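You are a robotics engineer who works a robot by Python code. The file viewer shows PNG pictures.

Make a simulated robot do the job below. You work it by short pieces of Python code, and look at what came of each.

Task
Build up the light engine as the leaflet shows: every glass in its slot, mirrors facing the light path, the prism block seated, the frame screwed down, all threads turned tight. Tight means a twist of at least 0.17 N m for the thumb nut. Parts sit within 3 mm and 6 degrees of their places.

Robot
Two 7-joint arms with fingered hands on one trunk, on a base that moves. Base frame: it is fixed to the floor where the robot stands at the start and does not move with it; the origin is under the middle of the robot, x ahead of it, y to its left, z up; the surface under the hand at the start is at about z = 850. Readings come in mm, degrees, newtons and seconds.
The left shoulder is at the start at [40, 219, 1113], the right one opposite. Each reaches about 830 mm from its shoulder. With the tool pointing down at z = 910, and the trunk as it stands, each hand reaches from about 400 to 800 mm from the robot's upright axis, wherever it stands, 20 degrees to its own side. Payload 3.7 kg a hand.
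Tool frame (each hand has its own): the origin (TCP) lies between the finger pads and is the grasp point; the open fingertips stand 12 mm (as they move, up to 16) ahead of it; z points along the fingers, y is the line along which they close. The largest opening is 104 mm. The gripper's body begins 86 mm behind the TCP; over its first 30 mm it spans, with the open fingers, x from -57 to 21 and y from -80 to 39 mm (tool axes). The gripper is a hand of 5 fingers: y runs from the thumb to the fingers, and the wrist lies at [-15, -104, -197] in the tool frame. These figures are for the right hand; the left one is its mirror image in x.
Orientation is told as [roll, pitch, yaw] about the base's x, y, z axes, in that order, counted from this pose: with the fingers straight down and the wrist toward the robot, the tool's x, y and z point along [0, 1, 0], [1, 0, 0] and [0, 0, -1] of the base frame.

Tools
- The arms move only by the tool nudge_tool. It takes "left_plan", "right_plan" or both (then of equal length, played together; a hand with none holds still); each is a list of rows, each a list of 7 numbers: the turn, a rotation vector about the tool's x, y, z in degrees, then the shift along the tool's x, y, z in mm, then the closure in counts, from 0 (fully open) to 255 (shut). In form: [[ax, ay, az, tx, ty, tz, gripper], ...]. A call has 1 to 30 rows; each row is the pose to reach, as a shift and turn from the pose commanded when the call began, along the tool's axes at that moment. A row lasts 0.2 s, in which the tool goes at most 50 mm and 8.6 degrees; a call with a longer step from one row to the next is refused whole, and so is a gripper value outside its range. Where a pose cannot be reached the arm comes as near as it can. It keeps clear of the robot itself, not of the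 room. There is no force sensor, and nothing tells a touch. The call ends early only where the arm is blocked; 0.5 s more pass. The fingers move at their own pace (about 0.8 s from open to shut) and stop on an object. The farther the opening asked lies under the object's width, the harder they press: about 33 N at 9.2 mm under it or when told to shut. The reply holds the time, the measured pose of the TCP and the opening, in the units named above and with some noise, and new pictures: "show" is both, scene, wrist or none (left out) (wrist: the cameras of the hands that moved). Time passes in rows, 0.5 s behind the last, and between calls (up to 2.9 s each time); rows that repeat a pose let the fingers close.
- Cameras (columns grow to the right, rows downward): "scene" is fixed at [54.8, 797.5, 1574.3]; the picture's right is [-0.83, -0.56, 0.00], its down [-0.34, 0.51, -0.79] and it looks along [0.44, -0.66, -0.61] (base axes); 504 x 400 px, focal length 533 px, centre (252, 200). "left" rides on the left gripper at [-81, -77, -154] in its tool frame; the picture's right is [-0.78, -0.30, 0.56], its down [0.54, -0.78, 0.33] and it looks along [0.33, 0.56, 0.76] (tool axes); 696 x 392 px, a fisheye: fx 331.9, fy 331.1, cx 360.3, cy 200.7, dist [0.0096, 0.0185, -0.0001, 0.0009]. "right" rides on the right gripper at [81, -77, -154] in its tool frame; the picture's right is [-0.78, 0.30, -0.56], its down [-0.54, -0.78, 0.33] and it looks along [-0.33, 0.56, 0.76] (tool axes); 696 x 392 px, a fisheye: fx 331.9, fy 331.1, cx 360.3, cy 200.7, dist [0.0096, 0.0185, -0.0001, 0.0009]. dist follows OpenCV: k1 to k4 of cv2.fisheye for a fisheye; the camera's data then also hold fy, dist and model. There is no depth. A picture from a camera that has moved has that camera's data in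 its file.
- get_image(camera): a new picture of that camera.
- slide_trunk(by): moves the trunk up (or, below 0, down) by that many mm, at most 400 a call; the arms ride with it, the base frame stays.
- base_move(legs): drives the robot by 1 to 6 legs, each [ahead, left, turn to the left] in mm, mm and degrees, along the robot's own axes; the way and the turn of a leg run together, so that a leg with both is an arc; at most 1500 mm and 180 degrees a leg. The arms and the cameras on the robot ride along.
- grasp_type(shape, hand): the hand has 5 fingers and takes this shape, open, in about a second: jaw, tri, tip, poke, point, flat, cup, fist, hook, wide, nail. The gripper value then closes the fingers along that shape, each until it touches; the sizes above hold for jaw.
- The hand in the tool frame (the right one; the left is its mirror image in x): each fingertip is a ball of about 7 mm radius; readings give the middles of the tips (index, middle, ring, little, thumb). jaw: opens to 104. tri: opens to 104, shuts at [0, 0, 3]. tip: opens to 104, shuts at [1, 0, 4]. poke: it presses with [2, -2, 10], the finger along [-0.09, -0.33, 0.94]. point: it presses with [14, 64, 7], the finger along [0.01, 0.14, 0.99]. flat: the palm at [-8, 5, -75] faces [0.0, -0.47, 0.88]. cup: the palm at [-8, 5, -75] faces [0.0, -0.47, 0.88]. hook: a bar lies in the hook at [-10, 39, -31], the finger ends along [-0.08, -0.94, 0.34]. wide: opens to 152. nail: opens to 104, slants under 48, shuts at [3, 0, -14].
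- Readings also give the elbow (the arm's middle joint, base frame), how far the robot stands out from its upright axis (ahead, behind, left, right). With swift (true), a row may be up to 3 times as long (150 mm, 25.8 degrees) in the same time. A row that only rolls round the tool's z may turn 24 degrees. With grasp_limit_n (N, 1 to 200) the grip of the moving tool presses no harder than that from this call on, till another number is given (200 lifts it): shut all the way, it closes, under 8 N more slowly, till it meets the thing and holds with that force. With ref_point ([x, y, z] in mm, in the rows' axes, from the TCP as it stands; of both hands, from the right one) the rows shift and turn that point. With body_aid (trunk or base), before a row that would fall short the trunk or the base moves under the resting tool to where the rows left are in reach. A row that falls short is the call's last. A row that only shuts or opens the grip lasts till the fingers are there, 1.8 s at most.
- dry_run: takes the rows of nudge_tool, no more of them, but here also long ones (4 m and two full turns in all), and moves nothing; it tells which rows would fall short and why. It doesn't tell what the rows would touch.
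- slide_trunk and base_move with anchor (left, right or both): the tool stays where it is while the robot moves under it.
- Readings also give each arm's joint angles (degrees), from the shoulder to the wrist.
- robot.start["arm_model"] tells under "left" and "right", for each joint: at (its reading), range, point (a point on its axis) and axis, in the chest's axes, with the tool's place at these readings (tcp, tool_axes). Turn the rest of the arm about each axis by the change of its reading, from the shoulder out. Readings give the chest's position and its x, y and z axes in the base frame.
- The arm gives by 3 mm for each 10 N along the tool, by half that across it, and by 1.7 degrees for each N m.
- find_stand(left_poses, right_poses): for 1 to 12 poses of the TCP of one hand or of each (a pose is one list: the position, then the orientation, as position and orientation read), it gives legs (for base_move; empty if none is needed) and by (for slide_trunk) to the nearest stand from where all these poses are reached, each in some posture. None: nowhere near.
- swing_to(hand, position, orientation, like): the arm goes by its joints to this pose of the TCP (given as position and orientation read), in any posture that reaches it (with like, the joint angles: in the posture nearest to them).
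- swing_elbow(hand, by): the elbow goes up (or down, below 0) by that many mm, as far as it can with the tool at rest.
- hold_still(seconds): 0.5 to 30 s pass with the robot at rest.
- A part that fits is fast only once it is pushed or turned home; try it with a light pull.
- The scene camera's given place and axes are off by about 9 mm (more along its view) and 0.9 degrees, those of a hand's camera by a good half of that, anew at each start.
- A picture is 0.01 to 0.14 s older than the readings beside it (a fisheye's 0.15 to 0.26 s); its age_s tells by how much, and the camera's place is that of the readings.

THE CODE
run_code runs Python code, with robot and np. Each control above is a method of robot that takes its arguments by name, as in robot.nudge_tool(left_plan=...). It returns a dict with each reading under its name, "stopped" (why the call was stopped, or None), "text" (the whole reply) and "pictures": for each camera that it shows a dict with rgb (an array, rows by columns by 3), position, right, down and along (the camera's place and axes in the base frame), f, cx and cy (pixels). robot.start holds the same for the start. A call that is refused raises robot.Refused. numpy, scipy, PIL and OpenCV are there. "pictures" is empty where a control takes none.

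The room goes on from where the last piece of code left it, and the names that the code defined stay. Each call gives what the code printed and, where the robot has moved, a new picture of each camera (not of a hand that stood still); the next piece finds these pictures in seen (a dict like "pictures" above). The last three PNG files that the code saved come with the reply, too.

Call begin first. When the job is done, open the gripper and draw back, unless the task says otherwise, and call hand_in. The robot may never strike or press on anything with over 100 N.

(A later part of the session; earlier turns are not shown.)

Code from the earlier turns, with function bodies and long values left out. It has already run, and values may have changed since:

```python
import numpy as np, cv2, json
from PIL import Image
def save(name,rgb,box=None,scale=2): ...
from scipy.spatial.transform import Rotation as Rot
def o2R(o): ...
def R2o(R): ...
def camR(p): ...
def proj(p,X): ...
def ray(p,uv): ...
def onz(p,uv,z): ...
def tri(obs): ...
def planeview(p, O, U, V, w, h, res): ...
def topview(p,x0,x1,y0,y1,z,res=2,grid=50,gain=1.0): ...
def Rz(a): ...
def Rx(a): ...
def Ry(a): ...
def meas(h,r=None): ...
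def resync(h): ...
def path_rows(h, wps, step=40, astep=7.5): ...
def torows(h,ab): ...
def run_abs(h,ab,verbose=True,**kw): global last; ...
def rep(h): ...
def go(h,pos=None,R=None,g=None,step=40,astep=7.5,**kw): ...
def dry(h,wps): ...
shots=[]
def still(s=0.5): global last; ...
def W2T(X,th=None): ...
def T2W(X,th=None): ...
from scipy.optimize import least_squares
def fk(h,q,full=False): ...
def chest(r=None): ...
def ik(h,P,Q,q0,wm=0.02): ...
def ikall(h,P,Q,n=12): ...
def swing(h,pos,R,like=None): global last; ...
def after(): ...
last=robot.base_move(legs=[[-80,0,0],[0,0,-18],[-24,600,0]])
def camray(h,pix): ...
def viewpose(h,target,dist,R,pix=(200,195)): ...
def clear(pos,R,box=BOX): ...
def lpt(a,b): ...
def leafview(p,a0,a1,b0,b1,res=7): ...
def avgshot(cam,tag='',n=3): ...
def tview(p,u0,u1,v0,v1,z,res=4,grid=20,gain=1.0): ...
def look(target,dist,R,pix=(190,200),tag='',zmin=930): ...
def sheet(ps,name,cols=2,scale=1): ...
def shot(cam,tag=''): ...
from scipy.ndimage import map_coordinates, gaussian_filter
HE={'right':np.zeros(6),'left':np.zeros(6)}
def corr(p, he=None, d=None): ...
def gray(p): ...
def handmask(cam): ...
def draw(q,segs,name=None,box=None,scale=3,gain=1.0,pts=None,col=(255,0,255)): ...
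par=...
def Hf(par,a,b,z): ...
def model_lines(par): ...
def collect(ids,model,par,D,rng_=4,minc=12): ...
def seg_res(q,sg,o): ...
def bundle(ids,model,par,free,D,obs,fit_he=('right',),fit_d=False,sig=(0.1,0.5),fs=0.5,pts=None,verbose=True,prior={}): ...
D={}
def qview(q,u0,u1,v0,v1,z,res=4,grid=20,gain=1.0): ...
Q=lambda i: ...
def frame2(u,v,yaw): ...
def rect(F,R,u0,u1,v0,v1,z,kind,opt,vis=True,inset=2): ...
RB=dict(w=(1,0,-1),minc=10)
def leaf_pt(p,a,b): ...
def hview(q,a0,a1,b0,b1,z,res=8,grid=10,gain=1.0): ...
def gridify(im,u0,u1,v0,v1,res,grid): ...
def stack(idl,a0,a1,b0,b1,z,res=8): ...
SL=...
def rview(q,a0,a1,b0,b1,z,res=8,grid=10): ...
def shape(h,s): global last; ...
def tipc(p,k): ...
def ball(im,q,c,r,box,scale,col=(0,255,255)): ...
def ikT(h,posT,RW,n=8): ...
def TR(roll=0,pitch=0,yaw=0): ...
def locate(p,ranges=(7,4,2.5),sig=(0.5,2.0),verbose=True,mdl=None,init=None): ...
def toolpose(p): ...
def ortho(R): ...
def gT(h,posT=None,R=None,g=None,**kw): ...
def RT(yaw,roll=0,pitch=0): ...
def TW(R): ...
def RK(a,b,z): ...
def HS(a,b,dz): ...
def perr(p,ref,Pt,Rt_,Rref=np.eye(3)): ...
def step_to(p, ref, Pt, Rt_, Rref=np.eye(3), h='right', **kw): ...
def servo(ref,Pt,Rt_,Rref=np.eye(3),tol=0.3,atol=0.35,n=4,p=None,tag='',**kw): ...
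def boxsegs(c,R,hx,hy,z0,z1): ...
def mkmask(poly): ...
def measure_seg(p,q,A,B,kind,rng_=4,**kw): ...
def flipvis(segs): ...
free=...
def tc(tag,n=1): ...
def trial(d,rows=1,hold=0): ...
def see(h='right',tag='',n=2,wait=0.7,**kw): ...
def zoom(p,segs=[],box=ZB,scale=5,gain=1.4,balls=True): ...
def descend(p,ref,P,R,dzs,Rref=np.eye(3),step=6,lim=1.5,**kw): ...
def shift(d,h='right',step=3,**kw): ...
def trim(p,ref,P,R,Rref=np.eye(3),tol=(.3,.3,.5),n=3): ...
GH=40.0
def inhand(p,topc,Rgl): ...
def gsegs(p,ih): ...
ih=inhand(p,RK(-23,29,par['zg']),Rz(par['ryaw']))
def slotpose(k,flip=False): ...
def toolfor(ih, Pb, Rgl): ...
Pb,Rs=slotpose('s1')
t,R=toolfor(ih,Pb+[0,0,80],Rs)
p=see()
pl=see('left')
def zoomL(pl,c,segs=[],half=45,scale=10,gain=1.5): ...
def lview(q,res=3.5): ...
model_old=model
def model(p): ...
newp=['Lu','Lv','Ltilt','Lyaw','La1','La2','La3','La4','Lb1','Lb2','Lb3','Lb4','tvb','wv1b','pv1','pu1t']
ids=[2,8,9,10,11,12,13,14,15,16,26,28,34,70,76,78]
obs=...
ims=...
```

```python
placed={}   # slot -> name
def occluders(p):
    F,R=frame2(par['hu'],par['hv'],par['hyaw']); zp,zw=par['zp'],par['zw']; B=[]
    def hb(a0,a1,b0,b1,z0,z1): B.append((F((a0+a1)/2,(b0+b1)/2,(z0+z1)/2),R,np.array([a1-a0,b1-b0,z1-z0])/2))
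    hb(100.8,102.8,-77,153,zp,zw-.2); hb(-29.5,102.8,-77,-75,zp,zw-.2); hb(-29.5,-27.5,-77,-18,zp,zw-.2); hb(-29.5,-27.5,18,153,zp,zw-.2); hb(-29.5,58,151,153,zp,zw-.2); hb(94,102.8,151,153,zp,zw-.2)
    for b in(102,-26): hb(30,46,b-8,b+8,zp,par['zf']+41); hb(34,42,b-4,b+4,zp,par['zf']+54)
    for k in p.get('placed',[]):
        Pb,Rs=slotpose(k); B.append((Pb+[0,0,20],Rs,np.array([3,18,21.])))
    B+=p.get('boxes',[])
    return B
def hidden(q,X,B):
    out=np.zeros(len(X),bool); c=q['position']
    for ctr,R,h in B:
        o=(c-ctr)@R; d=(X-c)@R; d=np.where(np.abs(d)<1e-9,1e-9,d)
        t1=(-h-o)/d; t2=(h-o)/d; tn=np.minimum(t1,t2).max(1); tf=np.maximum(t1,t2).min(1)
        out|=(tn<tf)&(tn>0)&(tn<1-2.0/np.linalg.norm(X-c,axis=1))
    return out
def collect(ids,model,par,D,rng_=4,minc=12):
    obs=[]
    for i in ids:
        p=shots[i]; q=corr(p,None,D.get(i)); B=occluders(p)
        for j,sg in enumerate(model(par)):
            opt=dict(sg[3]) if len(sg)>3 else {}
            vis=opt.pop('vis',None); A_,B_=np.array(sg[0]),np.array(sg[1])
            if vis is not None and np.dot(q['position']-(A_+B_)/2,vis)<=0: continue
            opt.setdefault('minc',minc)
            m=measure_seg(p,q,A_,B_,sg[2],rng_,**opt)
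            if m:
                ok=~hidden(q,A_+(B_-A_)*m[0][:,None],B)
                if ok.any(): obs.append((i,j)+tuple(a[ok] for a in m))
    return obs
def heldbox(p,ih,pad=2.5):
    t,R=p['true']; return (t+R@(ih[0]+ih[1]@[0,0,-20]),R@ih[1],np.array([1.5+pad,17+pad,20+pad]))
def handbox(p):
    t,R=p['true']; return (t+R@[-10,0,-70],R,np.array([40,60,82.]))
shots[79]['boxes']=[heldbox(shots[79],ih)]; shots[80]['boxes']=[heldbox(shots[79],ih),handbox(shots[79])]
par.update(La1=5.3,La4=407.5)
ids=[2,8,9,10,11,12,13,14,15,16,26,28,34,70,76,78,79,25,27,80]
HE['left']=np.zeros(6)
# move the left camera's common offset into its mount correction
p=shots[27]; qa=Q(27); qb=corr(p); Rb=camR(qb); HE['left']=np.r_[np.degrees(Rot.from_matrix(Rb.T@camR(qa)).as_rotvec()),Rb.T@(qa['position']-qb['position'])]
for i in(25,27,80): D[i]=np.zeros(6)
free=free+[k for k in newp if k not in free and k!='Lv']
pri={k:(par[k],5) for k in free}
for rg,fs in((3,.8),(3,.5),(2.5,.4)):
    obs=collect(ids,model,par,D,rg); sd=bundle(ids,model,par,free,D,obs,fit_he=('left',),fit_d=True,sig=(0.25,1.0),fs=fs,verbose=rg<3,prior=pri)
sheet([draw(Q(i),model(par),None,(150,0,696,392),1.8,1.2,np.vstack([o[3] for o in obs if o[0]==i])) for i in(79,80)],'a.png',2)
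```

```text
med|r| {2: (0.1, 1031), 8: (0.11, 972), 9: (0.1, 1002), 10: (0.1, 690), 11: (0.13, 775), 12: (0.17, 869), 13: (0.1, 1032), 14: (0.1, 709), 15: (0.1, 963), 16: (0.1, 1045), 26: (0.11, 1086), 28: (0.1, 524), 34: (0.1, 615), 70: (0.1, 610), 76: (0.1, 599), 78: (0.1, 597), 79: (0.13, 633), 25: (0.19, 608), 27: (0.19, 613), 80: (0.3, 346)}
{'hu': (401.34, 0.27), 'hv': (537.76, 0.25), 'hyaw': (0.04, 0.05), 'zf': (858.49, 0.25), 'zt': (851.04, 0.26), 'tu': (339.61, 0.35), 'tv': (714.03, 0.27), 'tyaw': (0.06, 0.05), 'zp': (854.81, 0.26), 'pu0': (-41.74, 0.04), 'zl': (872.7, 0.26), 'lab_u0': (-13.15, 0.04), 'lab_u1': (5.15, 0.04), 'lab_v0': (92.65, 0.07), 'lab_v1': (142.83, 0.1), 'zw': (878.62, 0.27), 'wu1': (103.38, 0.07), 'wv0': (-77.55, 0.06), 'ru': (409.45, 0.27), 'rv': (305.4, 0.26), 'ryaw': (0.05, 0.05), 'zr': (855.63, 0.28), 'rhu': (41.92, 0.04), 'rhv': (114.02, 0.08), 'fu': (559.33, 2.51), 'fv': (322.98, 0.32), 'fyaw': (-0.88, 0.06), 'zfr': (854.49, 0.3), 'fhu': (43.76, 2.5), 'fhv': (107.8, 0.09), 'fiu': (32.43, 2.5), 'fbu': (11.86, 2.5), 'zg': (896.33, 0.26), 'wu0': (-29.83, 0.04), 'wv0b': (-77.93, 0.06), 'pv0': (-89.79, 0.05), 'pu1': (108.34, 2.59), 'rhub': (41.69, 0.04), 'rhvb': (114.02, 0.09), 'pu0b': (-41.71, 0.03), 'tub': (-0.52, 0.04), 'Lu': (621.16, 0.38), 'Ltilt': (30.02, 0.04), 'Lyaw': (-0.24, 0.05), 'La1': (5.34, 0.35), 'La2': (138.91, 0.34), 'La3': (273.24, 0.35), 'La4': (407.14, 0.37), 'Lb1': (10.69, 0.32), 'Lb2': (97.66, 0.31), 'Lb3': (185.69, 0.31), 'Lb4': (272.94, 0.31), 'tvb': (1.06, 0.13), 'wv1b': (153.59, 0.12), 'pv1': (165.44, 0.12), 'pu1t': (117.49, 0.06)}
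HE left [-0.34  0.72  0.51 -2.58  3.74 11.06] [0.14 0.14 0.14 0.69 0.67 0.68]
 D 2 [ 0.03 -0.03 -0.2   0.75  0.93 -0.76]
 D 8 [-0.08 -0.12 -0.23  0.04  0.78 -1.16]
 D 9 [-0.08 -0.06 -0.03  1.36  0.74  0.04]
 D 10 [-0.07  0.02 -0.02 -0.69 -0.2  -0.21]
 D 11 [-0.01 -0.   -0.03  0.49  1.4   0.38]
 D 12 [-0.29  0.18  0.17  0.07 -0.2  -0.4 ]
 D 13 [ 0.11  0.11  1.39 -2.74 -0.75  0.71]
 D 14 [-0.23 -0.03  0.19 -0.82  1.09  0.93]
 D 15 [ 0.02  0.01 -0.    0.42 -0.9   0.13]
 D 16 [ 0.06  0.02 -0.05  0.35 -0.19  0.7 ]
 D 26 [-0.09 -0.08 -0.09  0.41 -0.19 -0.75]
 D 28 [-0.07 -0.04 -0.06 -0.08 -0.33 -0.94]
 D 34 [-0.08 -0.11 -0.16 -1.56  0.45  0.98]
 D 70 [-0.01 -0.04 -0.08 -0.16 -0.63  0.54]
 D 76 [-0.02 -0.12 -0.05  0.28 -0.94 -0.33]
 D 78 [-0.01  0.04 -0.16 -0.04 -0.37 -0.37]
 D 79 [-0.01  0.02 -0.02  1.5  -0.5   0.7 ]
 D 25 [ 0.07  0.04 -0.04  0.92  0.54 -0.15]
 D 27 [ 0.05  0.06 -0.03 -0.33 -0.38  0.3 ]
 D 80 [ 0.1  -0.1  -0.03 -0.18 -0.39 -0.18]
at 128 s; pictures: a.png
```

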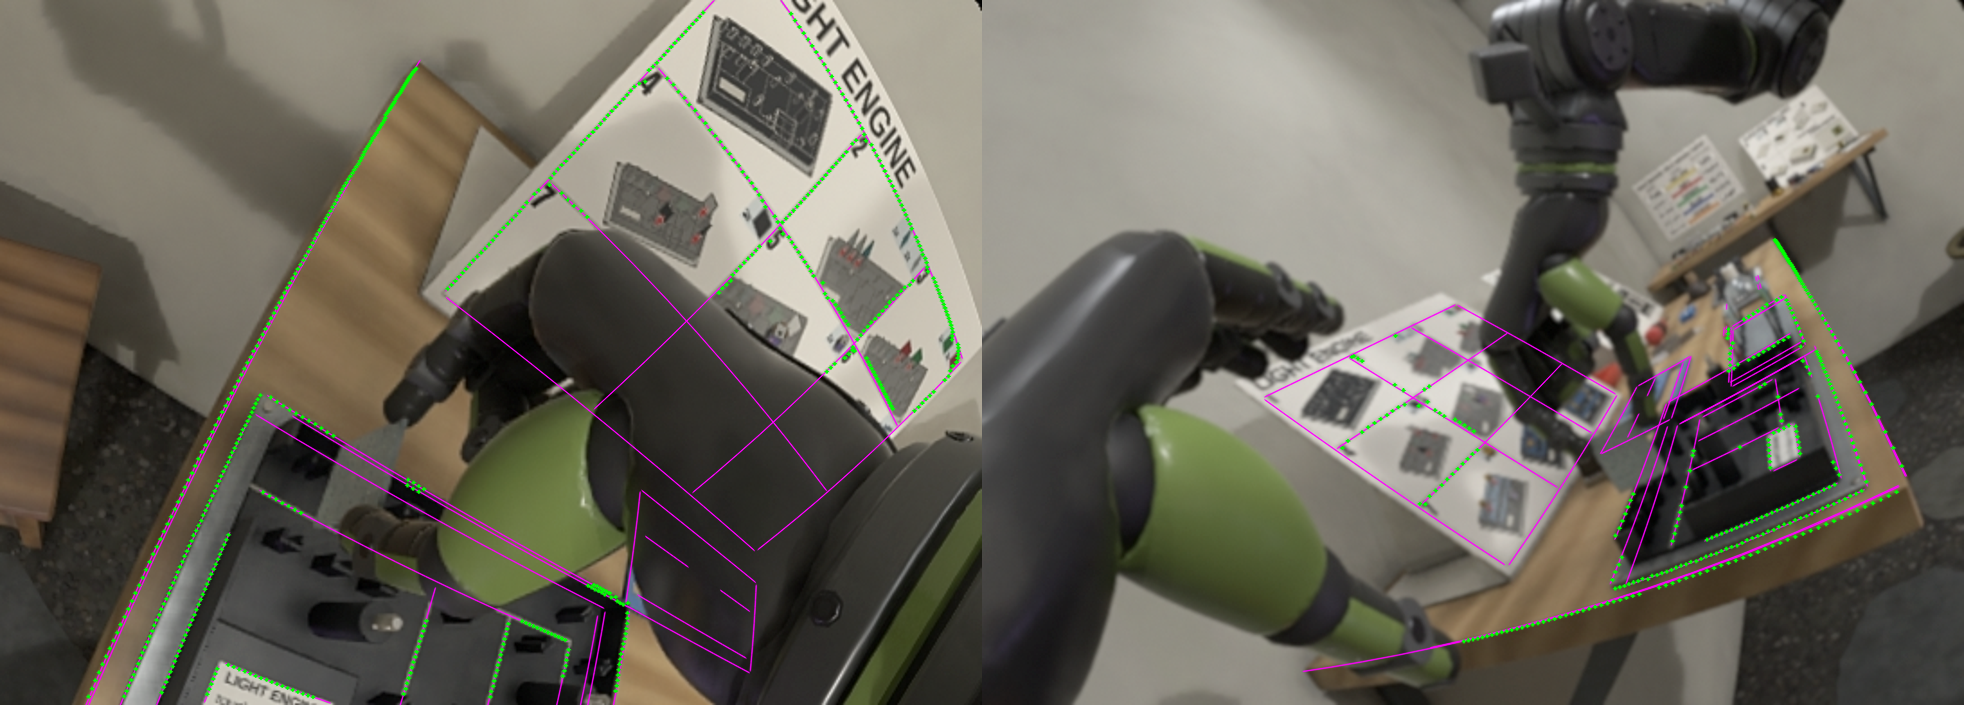

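```python
par['pu1']=117.5
from scipy.ndimage import gaussian_filter1d as g1
def cmeasure(p,q,A,B,rng_,minc=8,sp=2.0,mask=None):
    A=np.array(A,float);B=np.array(B,float); e=proj(q,np.array([A,B])); n=int(np.linalg.norm(e[1]-e[0])/sp)
    if n<1: return None
    s=(np.arange(n)+.5)/n; X=A+(B-A)*s[:,None]; uv=proj(q,X); t=proj(q,X+(B-A)*1e-3)-uv; t/=np.linalg.norm(t,axis=1,keepdims=True); nn=np.c_[-t[:,1],t[:,0]]
    o=np.arange(-rng_-2,rng_+2.01,0.1); Gm=gray(p); resp=0
    for c in range(3):
        prof=0
        for k in(-1,0,1):
            pts=uv[:,None,:]+o[None,:,None]*nn[:,None,:]+k*t[:,None,:]
            prof=prof+map_coordinates(Gm[...,c],[pts[...,1],pts[...,0]],order=1,mode='nearest')/3
        resp=resp+(g1(prof,5,axis=1,order=1)*20)**2
    resp=np.sqrt(resp/3); inner=np.abs(o)<=rng_; ri=resp[:,inner]; oi=o[inner]; k=ri.argmax(1); c=ri.max(1)
    ok=(c>minc)&(k>0)&(k<len(oi)-1)
    if not ok.any(): return None
    return s[ok],(uv+oi[k][:,None]*nn)[ok],nn[ok],c[ok]
def sil_edges(c,R,lo,hi,cam,inset=1.5):
    # silhouette edges of a box (local coords) seen from cam
    cl=R.T@(cam-c); out=[]; lo=np.array(lo,float); hi=np.array(hi,float)
    for ax in range(3):
        i,j=[k for k in range(3) if k!=ax]
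        if hi[ax]-lo[ax]<6: continue
        for si in(0,1):
            for sj in(0,1):
                vi=cl[i]>hi[i] if si else cl[i]<lo[i]; vj=cl[j]>hi[j] if sj else cl[j]<lo[j]
                if vi!=vj:
                    A=np.zeros(3); A[i]=(lo,hi)[si][i]; A[j]=(lo,hi)[sj][j]; B=A.copy(); A[ax]=lo[ax]+inset; B[ax]=hi[ax]-inset; out.append((A,B))
    return out
def fit_box(views,c0,R0_,lo,hi,sig_t,sig_r,ranges=(3.5,2,1.5),spheres=[],pivot=(0,0,0),verbose=True,wl=0.5):
    # c0,R0_: table pose; sig in box axes
    x=np.zeros(6); pv=np.array(pivot,float)
    def pose(x):
        R=R0_@Rot.from_rotvec(np.radians(x[:3])).as_matrix(); return c0+R0_@(x[3:]+pv)-R@pv,R
    for rg in ranges:
        c,R=pose(x); ob=[]
        for p in views:
            q=Q(p['id'])
            for A,B in sil_edges(c,R,lo,hi,q['position']):
                m=cmeasure(p,q,c+R@A,c+R@B,rg)
                if m is None: continue
                X=c+(A+(B-A)*m[0][:,None])@R.T; ok=np.ones(len(X),bool); d=X-q['position']; L=np.linalg.norm(d,axis=1); d/=L[:,None]
                for sc_,sr in spheres:
                    w=sc_-q['position']; al=d@w; ok&=~((np.linalg.norm(w-d*al[:,None],axis=1)<sr)&(al<L+4))
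                ok&=~hidden(q,X,p.get('hide',[]))
                if ok.any(): ob.append((q,A,B,(0,0)+tuple(a[ok] for a in m),1 if p['cam']=='right' else wl,p['id']))
        def f(x):
            c,R=pose(x); r=np.concatenate([seg_res(q,(c+R@A,c+R@B),o) for q,A,B,o,w,_ in ob]); w=np.concatenate([np.full(len(o[2]),w) for q,A,B,o,w,_ in ob])
            fs=max(.4,rg/4); r=np.sign(r)*fs*np.sqrt(np.log1p((r/fs)**2))
            return np.r_[r*w/.5,x[:3]/sig_r,x[3:]/sig_t]
        s=least_squares(f,x,diff_step=None,x_scale=1.0); x=s.x
    sd=np.sqrt(np.diag(np.linalg.inv(s.jac.T@s.jac)))
    if verbose: print('box d rot',x[:3].round(2),'t',x[3:].round(2),'sd',sd.round(2),'n',len(s.fun)-6,'med',np.median(np.abs(s.fun[:-6])/2).round(2))
    pts={p['id']:np.vstack([o[3][3] for o in ob if o[5]==p['id']]+[np.zeros((0,2))]) for p in views}
    return pose(x)+(pts,)
def fingers(p):
    t,R=p['true']; T=np.array(p['tips']); return [(t+R@T[0],7.5),(t+R@T[4],9),(t+R@(T[4]+[0,-4,-10]),9)]
def fit_glass(p,pl,ih,name='a.png',sig_t=(.5,1,1),sig_r=(2,2,1),extra=[]):
    t,R=p['true']; views=[p]+([pl] if pl else [])
    c,Rg,pts=fit_box(views,t+R@ih[0],R@ih[1],(-1.5,-17,-GH),(1.5,17,0),np.array(sig_t),np.array(sig_r),spheres=fingers(p),pivot=(0,0,-6))
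    ih2=inhand(p,c,Rg); print('in hand top',ih2[0].round(2),'bottom',(ih2[0]+ih2[1]@[0,0,-GH]).round(2))
    sg=[(c+Rg@A,c+Rg@B) for A,B in sil_edges(c,Rg,(-1.5,-17,-GH),(1.5,17,0),Q(p['id'])['position'],0)]
    ims=[draw(Q(p['id']),sg+extra,None,(295,205,415,325),7.5,1.5,pts[p['id']])]
    if pl:
        q=Q(pl['id']); cc=proj(q,c-[0,0,25]).astype(int); sg=[(c+Rg@A,c+Rg@B) for A,B in sil_edges(c,Rg,(-1.5,-17,-GH),(1.5,17,0),q['position'],0)]
        ims.append(draw(q,sg+extra,None,(cc[0]-45,cc[1]-45,cc[0]+45,cc[1]+45),10,1.5,pts[pl['id']]))
    if name: sheet(ims,name,len(ims))
    return ih2
for i in(76,79): shots[i]['true']=toolpose(shots[i])
ih0=inhand(shots[76],RK(-23,29,par['zg']),Rz(par['ryaw'])); print(ih0[0])
print('at grasp'); fit_glass(shots[76],None,ih0,'b.png')
print('right only'); fit_glass(shots[79],None,ih0,None)
print('both'); ih=fit_glass(shots[79],shots[80],ih0)
```

```text
[-0.16928732 -0.12869719 -2.94631975]
at grasp
box d rot [ 0.89 -1.82 -0.59] t [-0.05 -0.43 -0.33] sd [0.95 0.2  0.5  0.33 0.51 0.62] n 58 med 0.14
in hand top [ 0.07 -0.65 -2.61] bottom [-1.27 -0.07 37.36]
right only
box d rot [-2.26 -1.43  0.86] t [-0.11 -1.23 -1.21] sd [0.99 0.2  0.53 0.34 0.58 0.64] n 50 med 0.13
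in hand top [ 0.09 -1.12 -1.73] bottom [-0.98 -2.71 38.22]
both
box d rot [-2.21 -1.35  0.76] t [ 0.16 -0.86 -1.76] sd [0.88 0.19 0.49 0.24 0.39 0.44] n 86 med 0.12
in hand top [-0.19 -0.76 -1.18] bottom [-1.21 -2.32 38.78]
at 128 s; pictures: b.png, a.png
```

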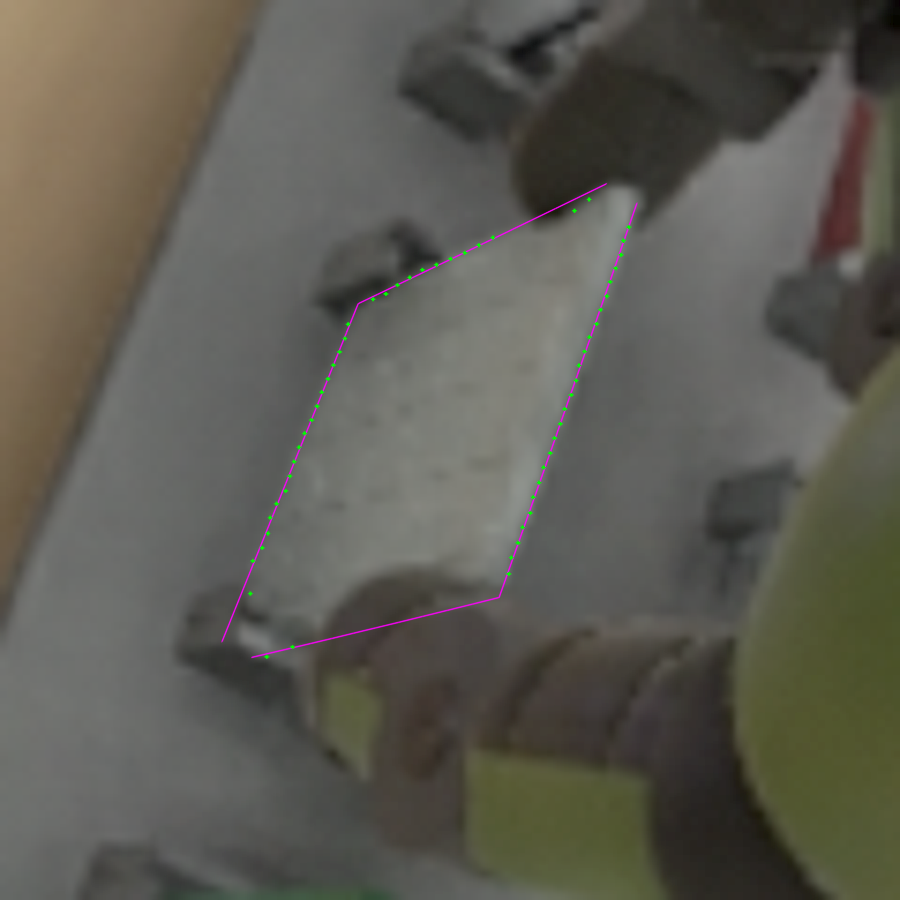

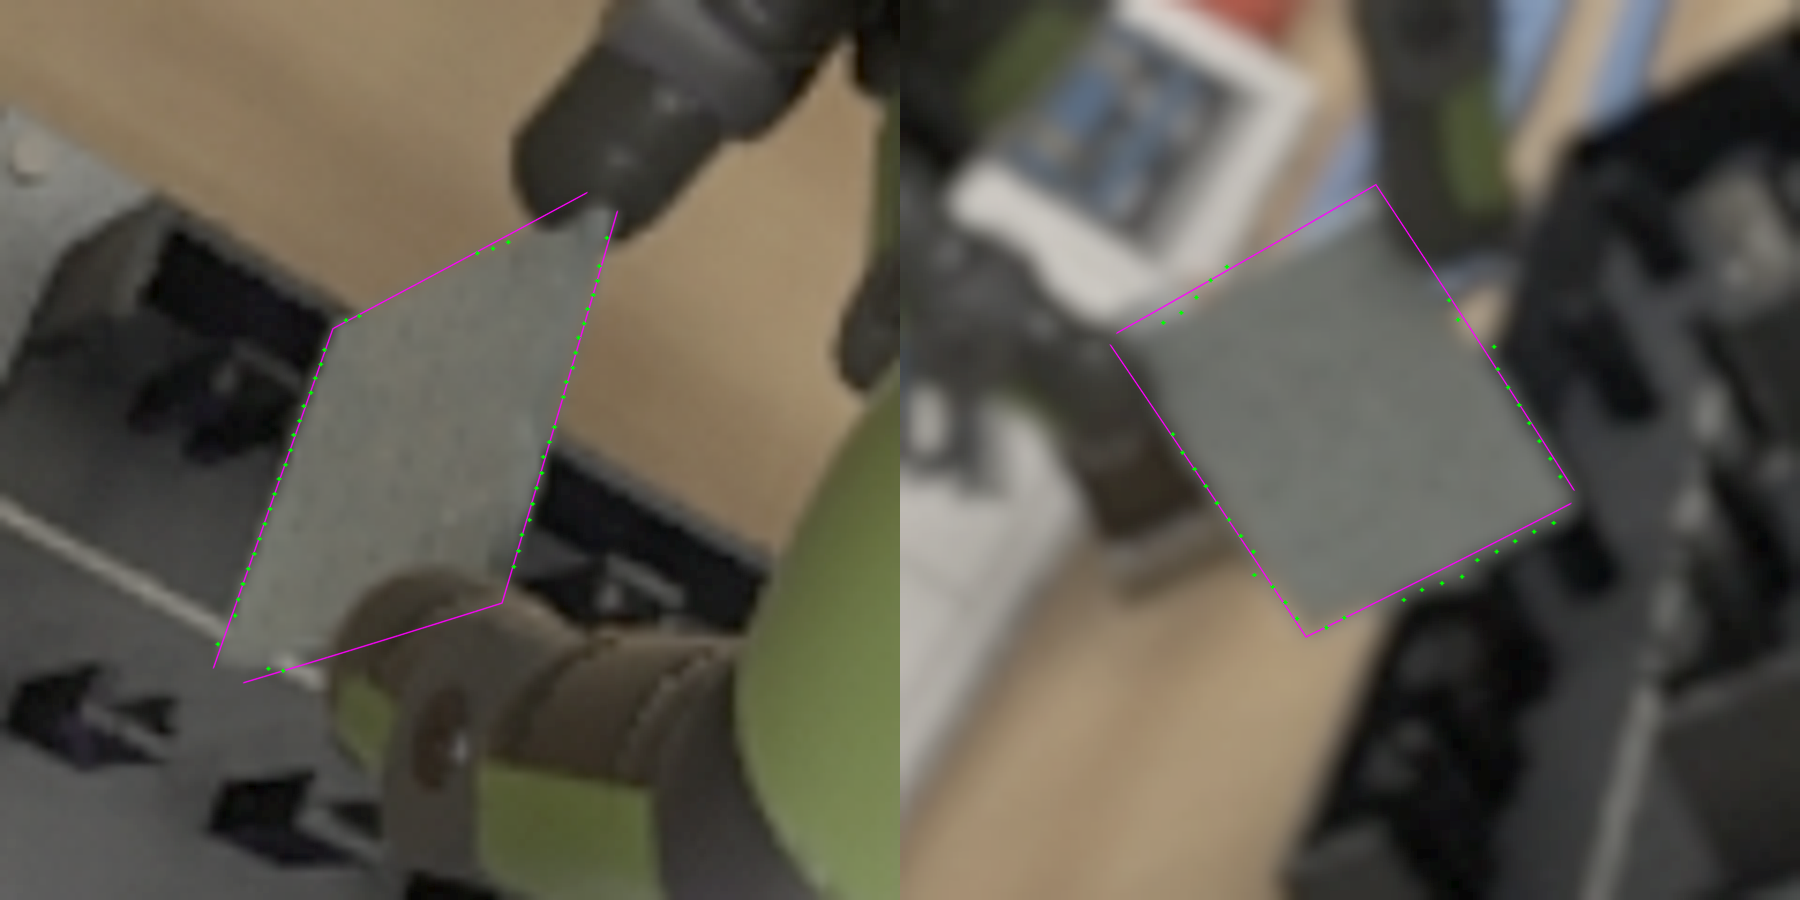

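```python
def faceview(i,a,b,res=10):
    F,R=frame2(par['ru'],par['rv'],par['ryaw'])
    im=planeview(Q(i),F(a,b+24,par['zg']+6),R@[0,-1,0],[0,0,-1],48,54,res); im=(255*(im/255.)**(1/1.3)).astype(np.uint8)
    return gridify(im,-48,6,-24,24,res,5)
ims=[faceview(2,21.5,87),faceview(13,21.5,87),faceview(14,21.5,87),faceview(15,21.5,87),faceview(70,-24.5,29),faceview(76,-24.5,29),faceview(78,-24.5,-29),faceview(14,21.5,-29)]
sheet(ims,'a.png',4); print(par['zr']-par['zg'])
```

```text
-40.69746994636773
at 128 s; pictures: a.png
```

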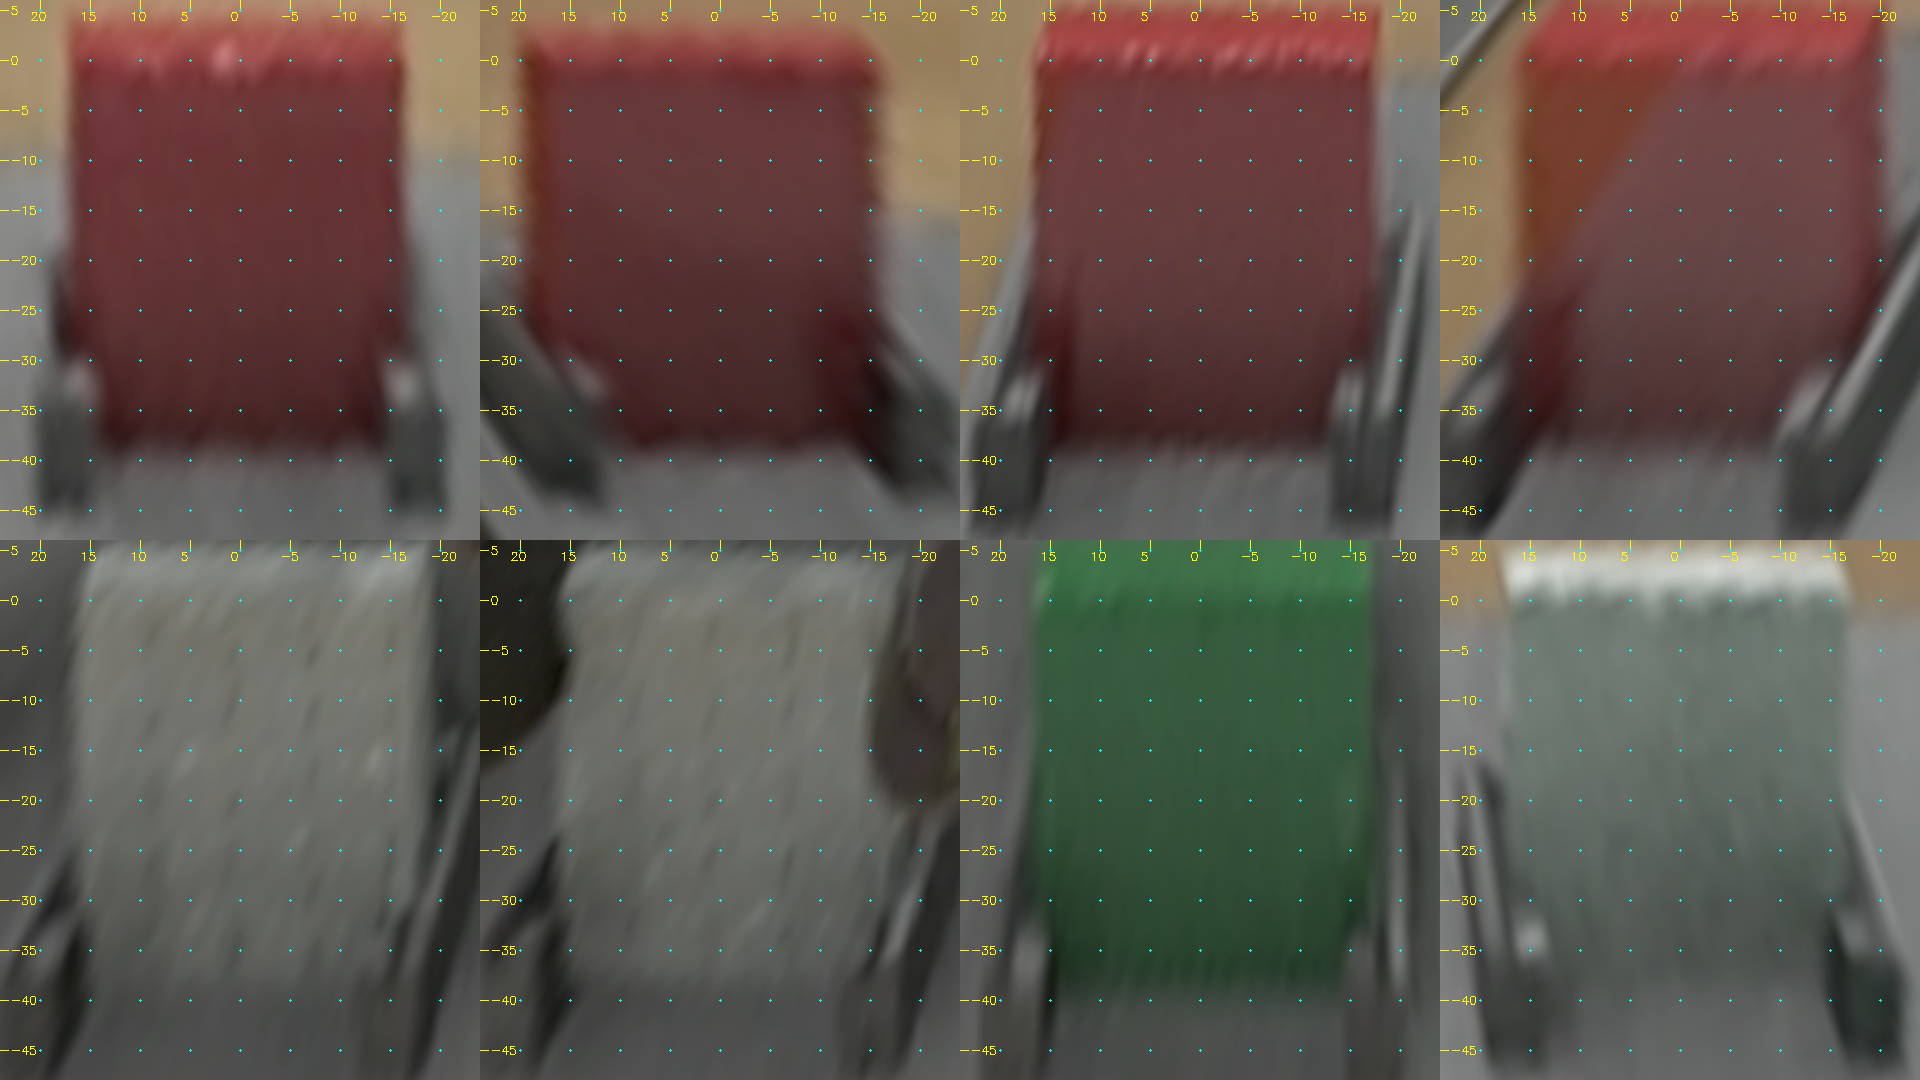

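```python
GH=38.0; ZG=895.4
ih0=inhand(shots[76],RK(-23,29,ZG),Rz(par['ryaw'])); print(ih0[0])
print('at grasp'); fit_glass(shots[76],None,ih0,None); fit_glass(shots[75],None,ih0,None)
print('lifted'); 
for i in(77,78): shots[i]['true']=toolpose(shots[i]); fit_glass(shots[i],None,ih0,None)
print('right only'); fit_glass(shots[79],None,ih0,None)
print('both'); ih=fit_glass(shots[79],shots[80],ih0)
```

```text
[-0.17084883 -0.12924373 -2.01925685]
at grasp
box d rot [ 0.65 -0.54 -0.64] t [ 0.12 -0.63  0.03] sd [0.96 0.21 0.52 0.33 0.49 0.62] n 58 med 0.11
in hand top [-0.23 -0.83 -2.05] bottom [-0.66 -0.42 35.95]
box d rot [-0.98 -0.47 -0.26] t [ 0.14 -0.13  0.  ] sd [0.71 0.21 0.44 0.31 0.4  0.59] n 61 med 0.13
in hand top [-0.27 -0.16 -2.02] bottom [-0.64 -0.83 35.97]
lifted
box d rot [-2.2  -0.61  1.32] t [ 0.2  -1.34 -0.57] sd [0.94 0.21 0.53 0.34 0.56 0.64] n 54 med 0.11
in hand top [-0.3  -1.24 -1.45] bottom [-0.78 -2.72 36.52]
box d rot [-1.1   0.09 -0.84] t [-0.24 -1.23 -1.44] sd [1.06 0.21 0.54 0.34 0.63 0.66] n 55 med 0.07
in hand top [ 0.06 -1.24 -0.58] bottom [ 0.06 -1.99 37.42]
right only
box d rot [-2.9  -0.05  0.48] t [ 0.09 -1.29 -0.85] sd [0.96 0.21 0.52 0.33 0.49 0.63] n 50 med 0.09
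in hand top [-0.25 -1.12 -1.16] bottom [-0.35 -3.06 36.79]
both
box d rot [-2.93  0.04  0.39] t [ 0.35 -0.88 -1.36] sd [0.92 0.2  0.52 0.28 0.42 0.52] n 83 med 0.12
in hand top [-0.53 -0.71 -0.65] bottom [-0.57 -2.67 37.3 ]
at 128 s; pictures: a.png
```

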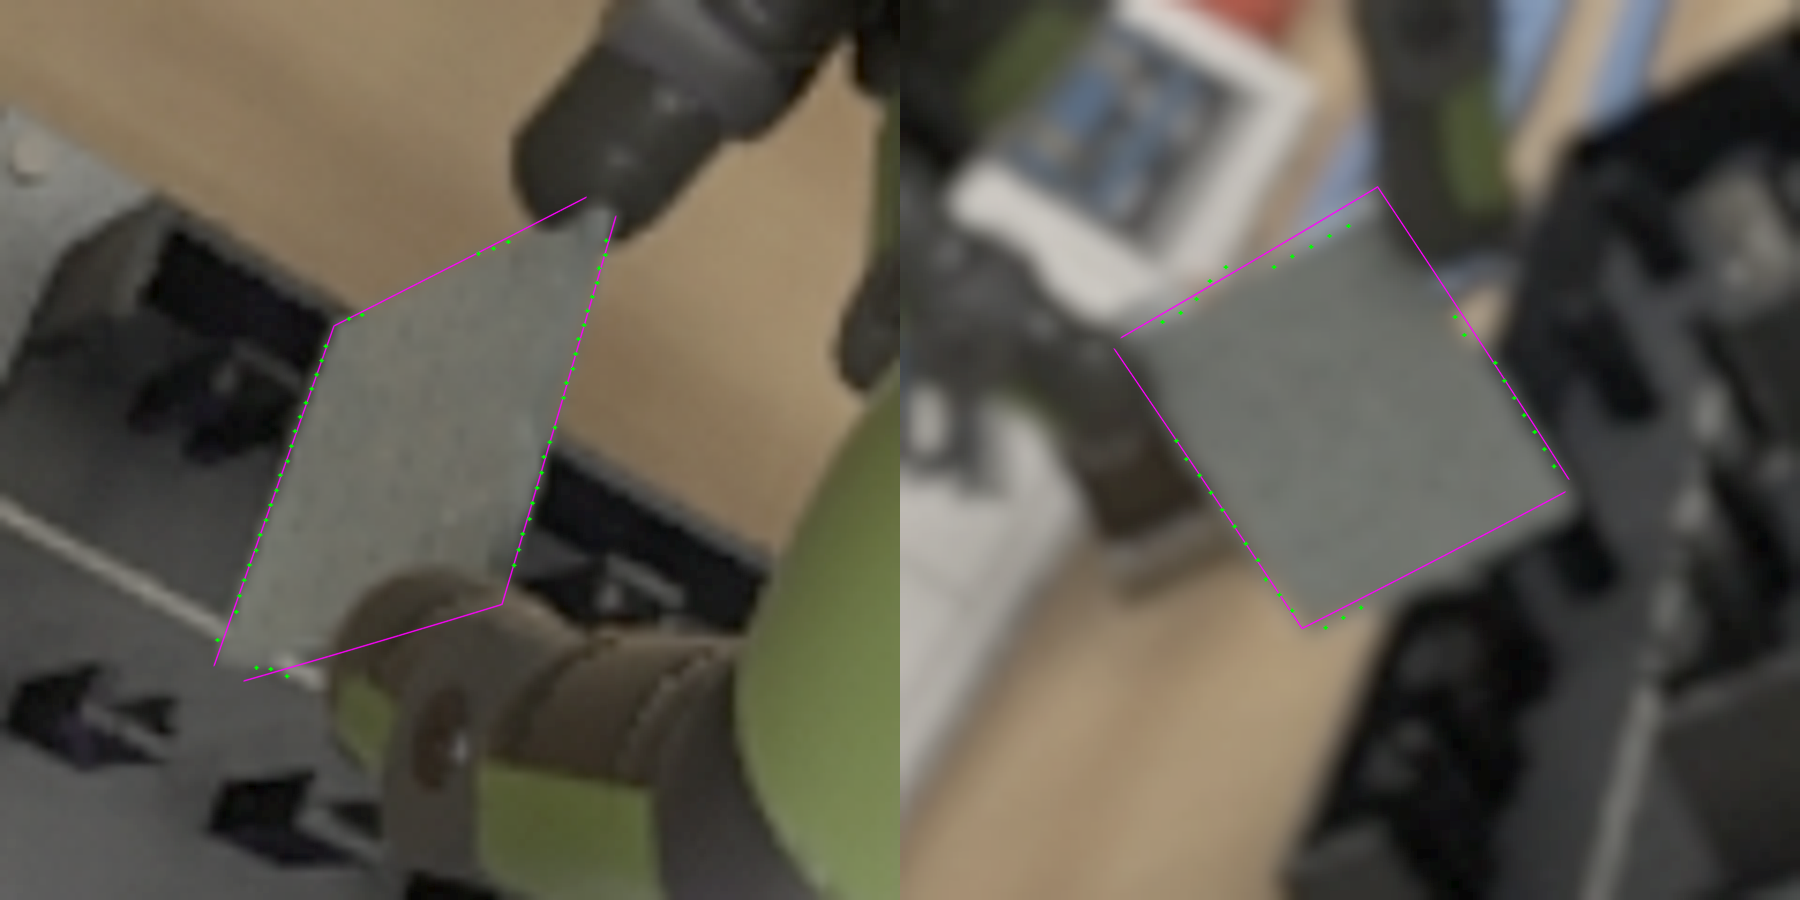

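```python
def setg(p,gam):
    p['g']=(128*(p['rgb']/128.)**gam/ (gam**0.5)).astype(np.float32)
for gam in(1,1.6,2.2,2.8):
    for i in(27,80,79,70):
        setg(shots[i],gam); print(gam,end=' '); locate(shots[i],(3,2.5),(1,5))
```

```text
1 loc 27 D [ 0.05  0.06 -0.03 -0.33 -0.42  0.32] sd [0.03 0.03 0.01 0.13 0.16 0.21] n 612 med 0.19 inl 0.8
1 loc 80 D [ 0.09 -0.12 -0.03 -0.23 -0.55 -0.29] sd [0.05 0.04 0.02 0.24 0.31 0.44] n 346 med 0.3 inl 0.79
1 loc 79 D [-0.01  0.03 -0.02  1.53 -0.5   0.75] sd [0.03 0.03 0.02 0.13 0.1  0.19] n 632 med 0.11 inl 0.89
1 loc 70 D [-0.01 -0.04 -0.08 -0.17 -0.63  0.55] sd [0.02 0.02 0.01 0.09 0.18 0.14] n 612 med 0.1 inl 0.96
1.6 loc 27 D [ 0.    0.08 -0.08 -0.08 -0.08  0.16] sd [0.03 0.03 0.01 0.12 0.16 0.23] n 620 med 0.11 inl 0.78
1.6 loc 80 D [ 0.21  0.26 -0.05  0.69  0.59  2.57] sd [0.04 0.03 0.02 0.23 0.25 0.39] n 346 med 0.21 inl 0.83
1.6 loc 79 D [ 0.   -0.02  0.03  1.22 -0.77  0.48] sd [0.03 0.03 0.02 0.13 0.1  0.19] n 625 med 0.2 inl 0.85
1.6 loc 70 D [-0.05 -0.03 -0.11 -0.18 -0.16  0.73] sd [0.02 0.02 0.01 0.09 0.18 0.14] n 607 med 0.19 inl 0.95
2.2 loc 27 D [ 0.    0.1  -0.12  0.14  0.24  0.36] sd [0.03 0.03 0.01 0.12 0.17 0.24] n 605 med 0.2 inl 0.77
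2.2 loc 80 D [ 0.23  0.34 -0.09  1.17  1.19  3.19] sd [0.04 0.03 0.02 0.23 0.22 0.37] n 348 med 0.19 inl 0.85
2.2 loc 79 D [ 0.01 -0.03  0.04  1.17 -0.81  0.47] sd [0.03 0.03 0.02 0.13 0.11 0.19] n 593 med 0.19 inl 0.82
2.2 loc 70 D [-0.07 -0.02 -0.13 -0.3   0.01  0.96] sd [0.02 0.02 0.01 0.09 0.18 0.15] n 545 med 0.21 inl 0.92
2.8 loc 27 D [ 0.02  0.1  -0.15  0.33  0.54  0.63] sd [0.03 0.03 0.01 0.12 0.18 0.28] n 559 med 0.21 inl 0.75
2.8 loc 80 D [ 0.19  0.38 -0.13  1.55  1.43  3.06] sd [0.05 0.03 0.02 0.24 0.22 0.39] n 331 med 0.18 inl 0.85
2.8 loc 79 D [ 0.03 -0.04  0.05  1.09 -0.84  0.47] sd [0.03 0.03 0.02 0.14 0.11 0.2 ] n 562 med 0.2 inl 0.81
2.8 loc 70 D [-0.07 -0.   -0.14 -0.39  0.11  1.08] sd [0.03 0.03 0.02 0.1  0.2  0.16] n 484 med 0.23 inl 0.87
at 128 s; pictures: none, as the robot has not moved
```

```python
def gray(p):
    if 'g' not in p: setg(p,1.9 if p['cam']=='left' else 1.0)
    return p['g']
for i in(25,27,80,79,70): shots[i].pop('g',None); locate(shots[i],(3,2.5),(1,5))
shots[79]['true']=toolpose(shots[79])
ih=fit_glass(shots[79],shots[80],ih0,sig_t=(.7,1.5,2))
p=shots[79]; t,R=p['true']; q=Q(80); cc=proj(q,t).astype(int); box=(cc[0]-45,cc[1]-45,cc[0]+45,cc[1]+45); im=draw(q,[],None,box,10,1.7)
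ball(im,q,t+R@np.array(p['tips'][0]),6.5,box,10); ball(im,q,t+R@np.array(p['tips'][4]),7.5,box,10); Image.fromarray(im).save('b.png')
```

```text
loc 25 D [ 0.04  0.08 -0.1   1.25  1.07 -0.02] sd [0.03 0.03 0.01 0.12 0.16 0.23] n 611 med 0.17 inl 0.78
loc 27 D [ 0.    0.09 -0.1   0.04  0.08  0.29] sd [0.03 0.03 0.01 0.12 0.16 0.24] n 608 med 0.18 inl 0.77
loc 80 D [ 0.24  0.34 -0.07  1.03  0.99  3.23] sd [0.04 0.03 0.02 0.23 0.22 0.37] n 352 med 0.2 inl 0.85
loc 79 D [-0.01  0.03 -0.02  1.52 -0.5   0.76] sd [0.03 0.03 0.02 0.12 0.1  0.19] n 633 med 0.12 inl 0.89
loc 70 D [-0.01 -0.04 -0.08 -0.17 -0.62  0.55] sd [0.02 0.02 0.01 0.09 0.18 0.14] n 612 med 0.11 inl 0.96
box d rot [-2.52  0.16  0.59] t [ 0.69 -0.6  -2.01] sd [0.98 0.19 0.56 0.19 0.46 0.34] n 90 med 0.12
in hand top [-0.88 -0.47 -0.  ] bottom [-0.84 -2.16 37.96]
at 128 s; pictures: a.png, b.png
```

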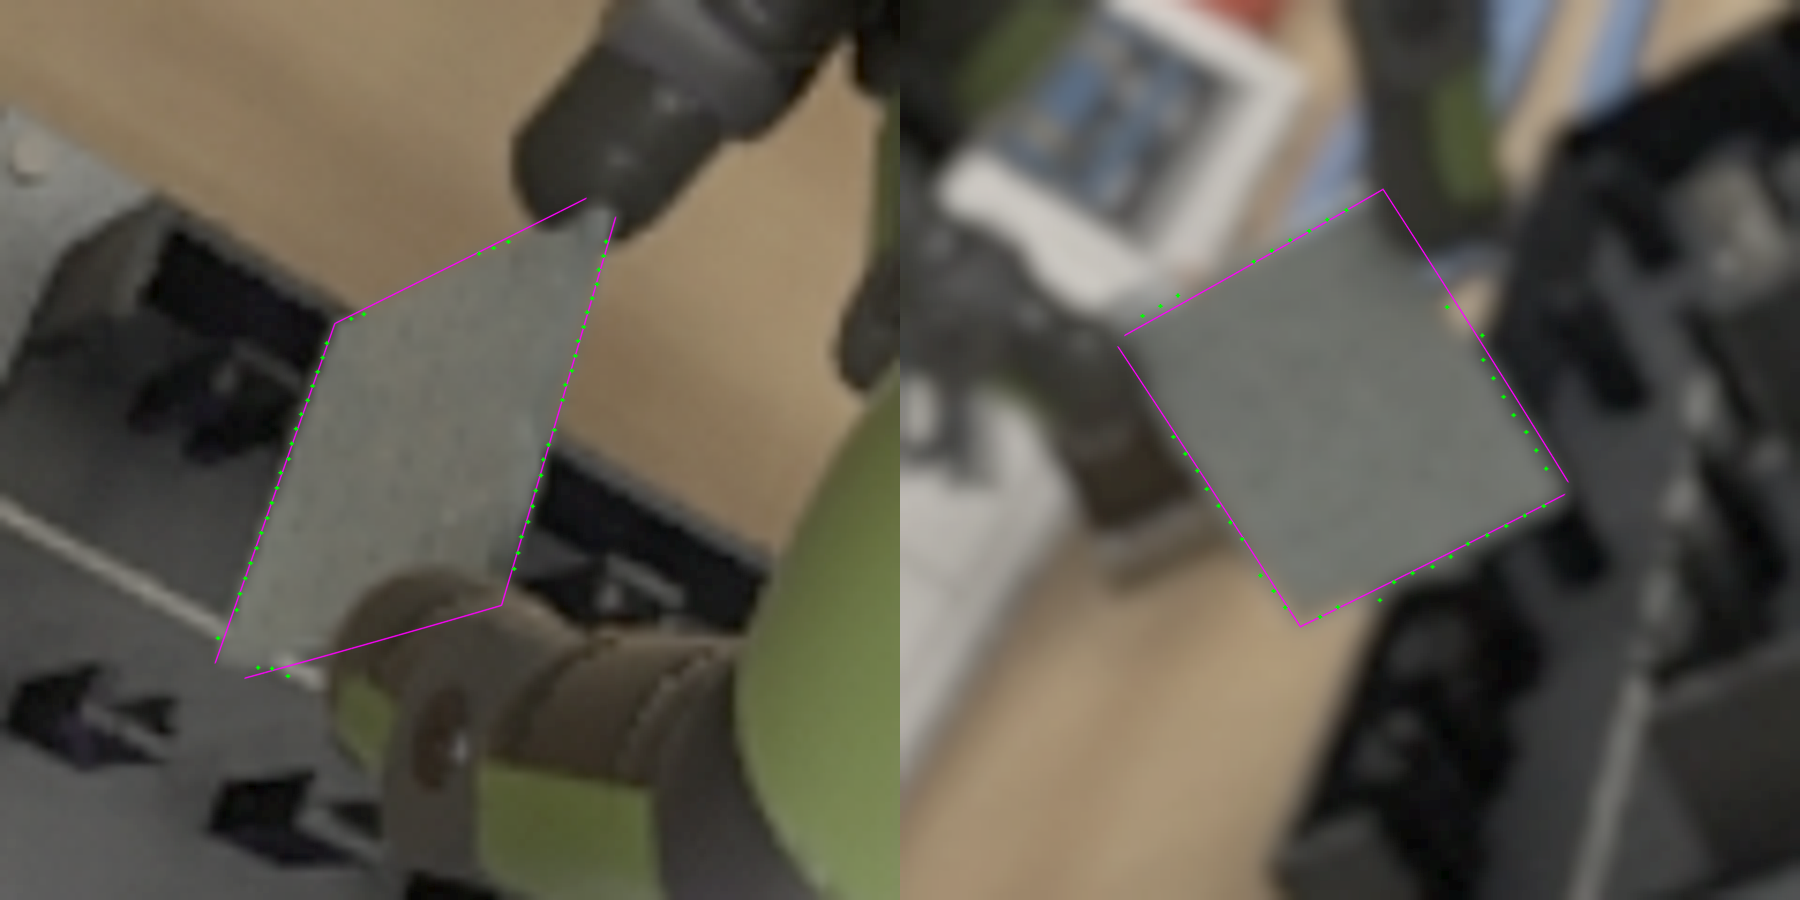

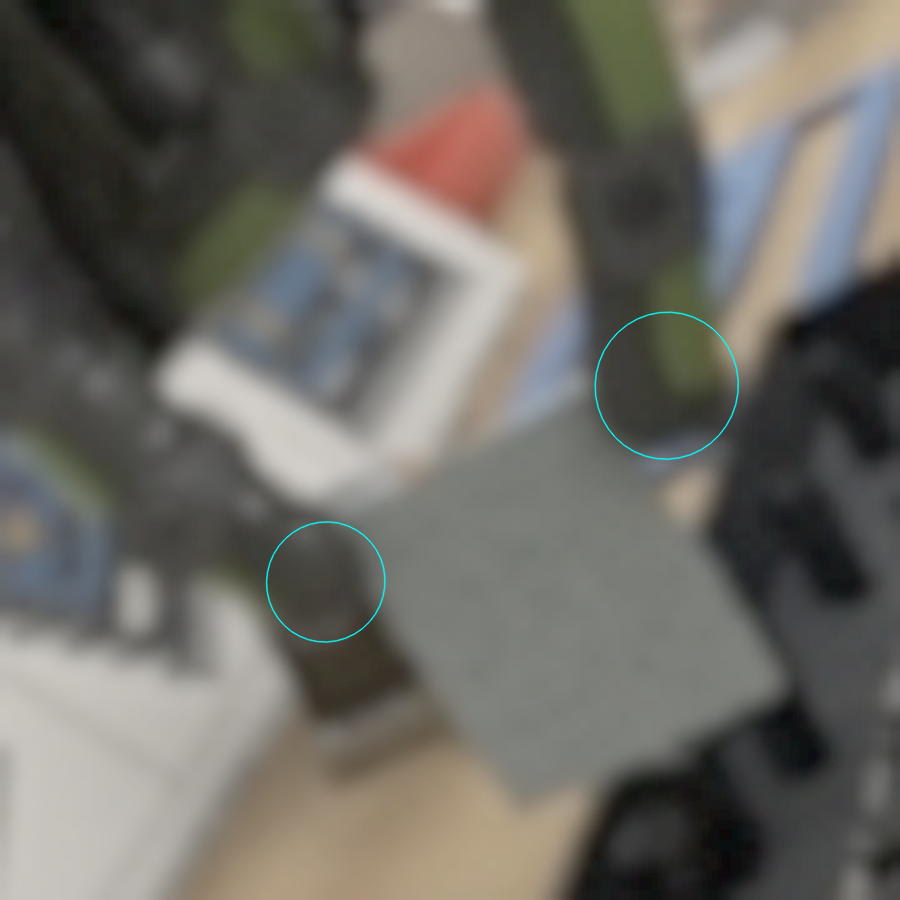

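```python
def botref(ih): return ih[0]+ih[1]@[0,0,-GH]
def see2(ih,left=True,verbose=False):
    still(0.7); p=avgshot('right','',2); p['placed']=list(placed); D[p['id']]=np.zeros(6); p['true']=toolpose(p); p['boxes']=[heldbox(p,ih,4)] if ih else []
    locate(p,(6,3.5,2.5),verbose=verbose); p['true']=toolpose(p); pl=None
    if left:
        prev=[s for s in shots if s['cam']=='left' and s['id'] in D][-1]
        pl=avgshot('left','',3); pl['placed']=list(placed); pl['boxes']=([heldbox(p,ih)] if ih else [])+[handbox(p)]
        locate(pl,(5,3,2.5),(1,5),verbose=verbose,init=D[prev['id']]*.7)
    return p,pl
def postsegs(k):
    Pb,Rs=slotpose(k); out=[]
    for s in(1,-1):
        pts=[Pb+Rs@np.array([x,s*y,19.5]) for x,y in[(-2.5,15),(-2.5,18),(2.5,18),(2.5,15),(5.2,15),(5.2,20.6),(-5.2,20.6),(-5.2,15),(-2.5,15)]]
        out+=list(zip(pts[:-1],pts[1:]))
    return out
def slot_err(p,ih,Pb,Rs,dz):
    e,a=perr(p,botref(ih),Pb+[0,0,dz],Rs,ih[1]); return Rs.T@e,Rs.T@a
Pb,Rs=slotpose('s1')
step_to(shots[79],botref(ih),Pb+[0,0,25],Rs,ih[1],step=6)
p,pl=see2(ih,verbose=True); ih=fit_glass(p,pl,ih,sig_t=(.7,1.5,2),extra=postsegs('s1')); print(np.round(slot_err(p,ih,Pb,Rs,25),2))
```

```text
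loc 81 D [-0.03 -0.11 -0.05  1.25  0.79  0.85] sd [0.03 0.03 0.02 0.12 0.1  0.19] n 577 med 0.15 inl 0.84
loc 82 D [ 0.2   0.32 -0.07  1.    1.21  2.87] sd [0.04 0.03 0.02 0.23 0.23 0.38] n 332 med 0.21 inl 0.82
box d rot [ 0.29  0.48 -1.79] t [-0.56  0.32 -0.37] sd [0.9  0.18 0.49 0.19 0.53 0.32] n 94 med 0.09
in hand top [-0.37 -0.2   0.37] bottom [-2.000e-02 -1.690e+00  3.834e+01]
[[-0.15  1.02 -0.45]
 [ 0.27  0.23 -1.77]]
at 130 s; pictures: scene, right, a.png
```

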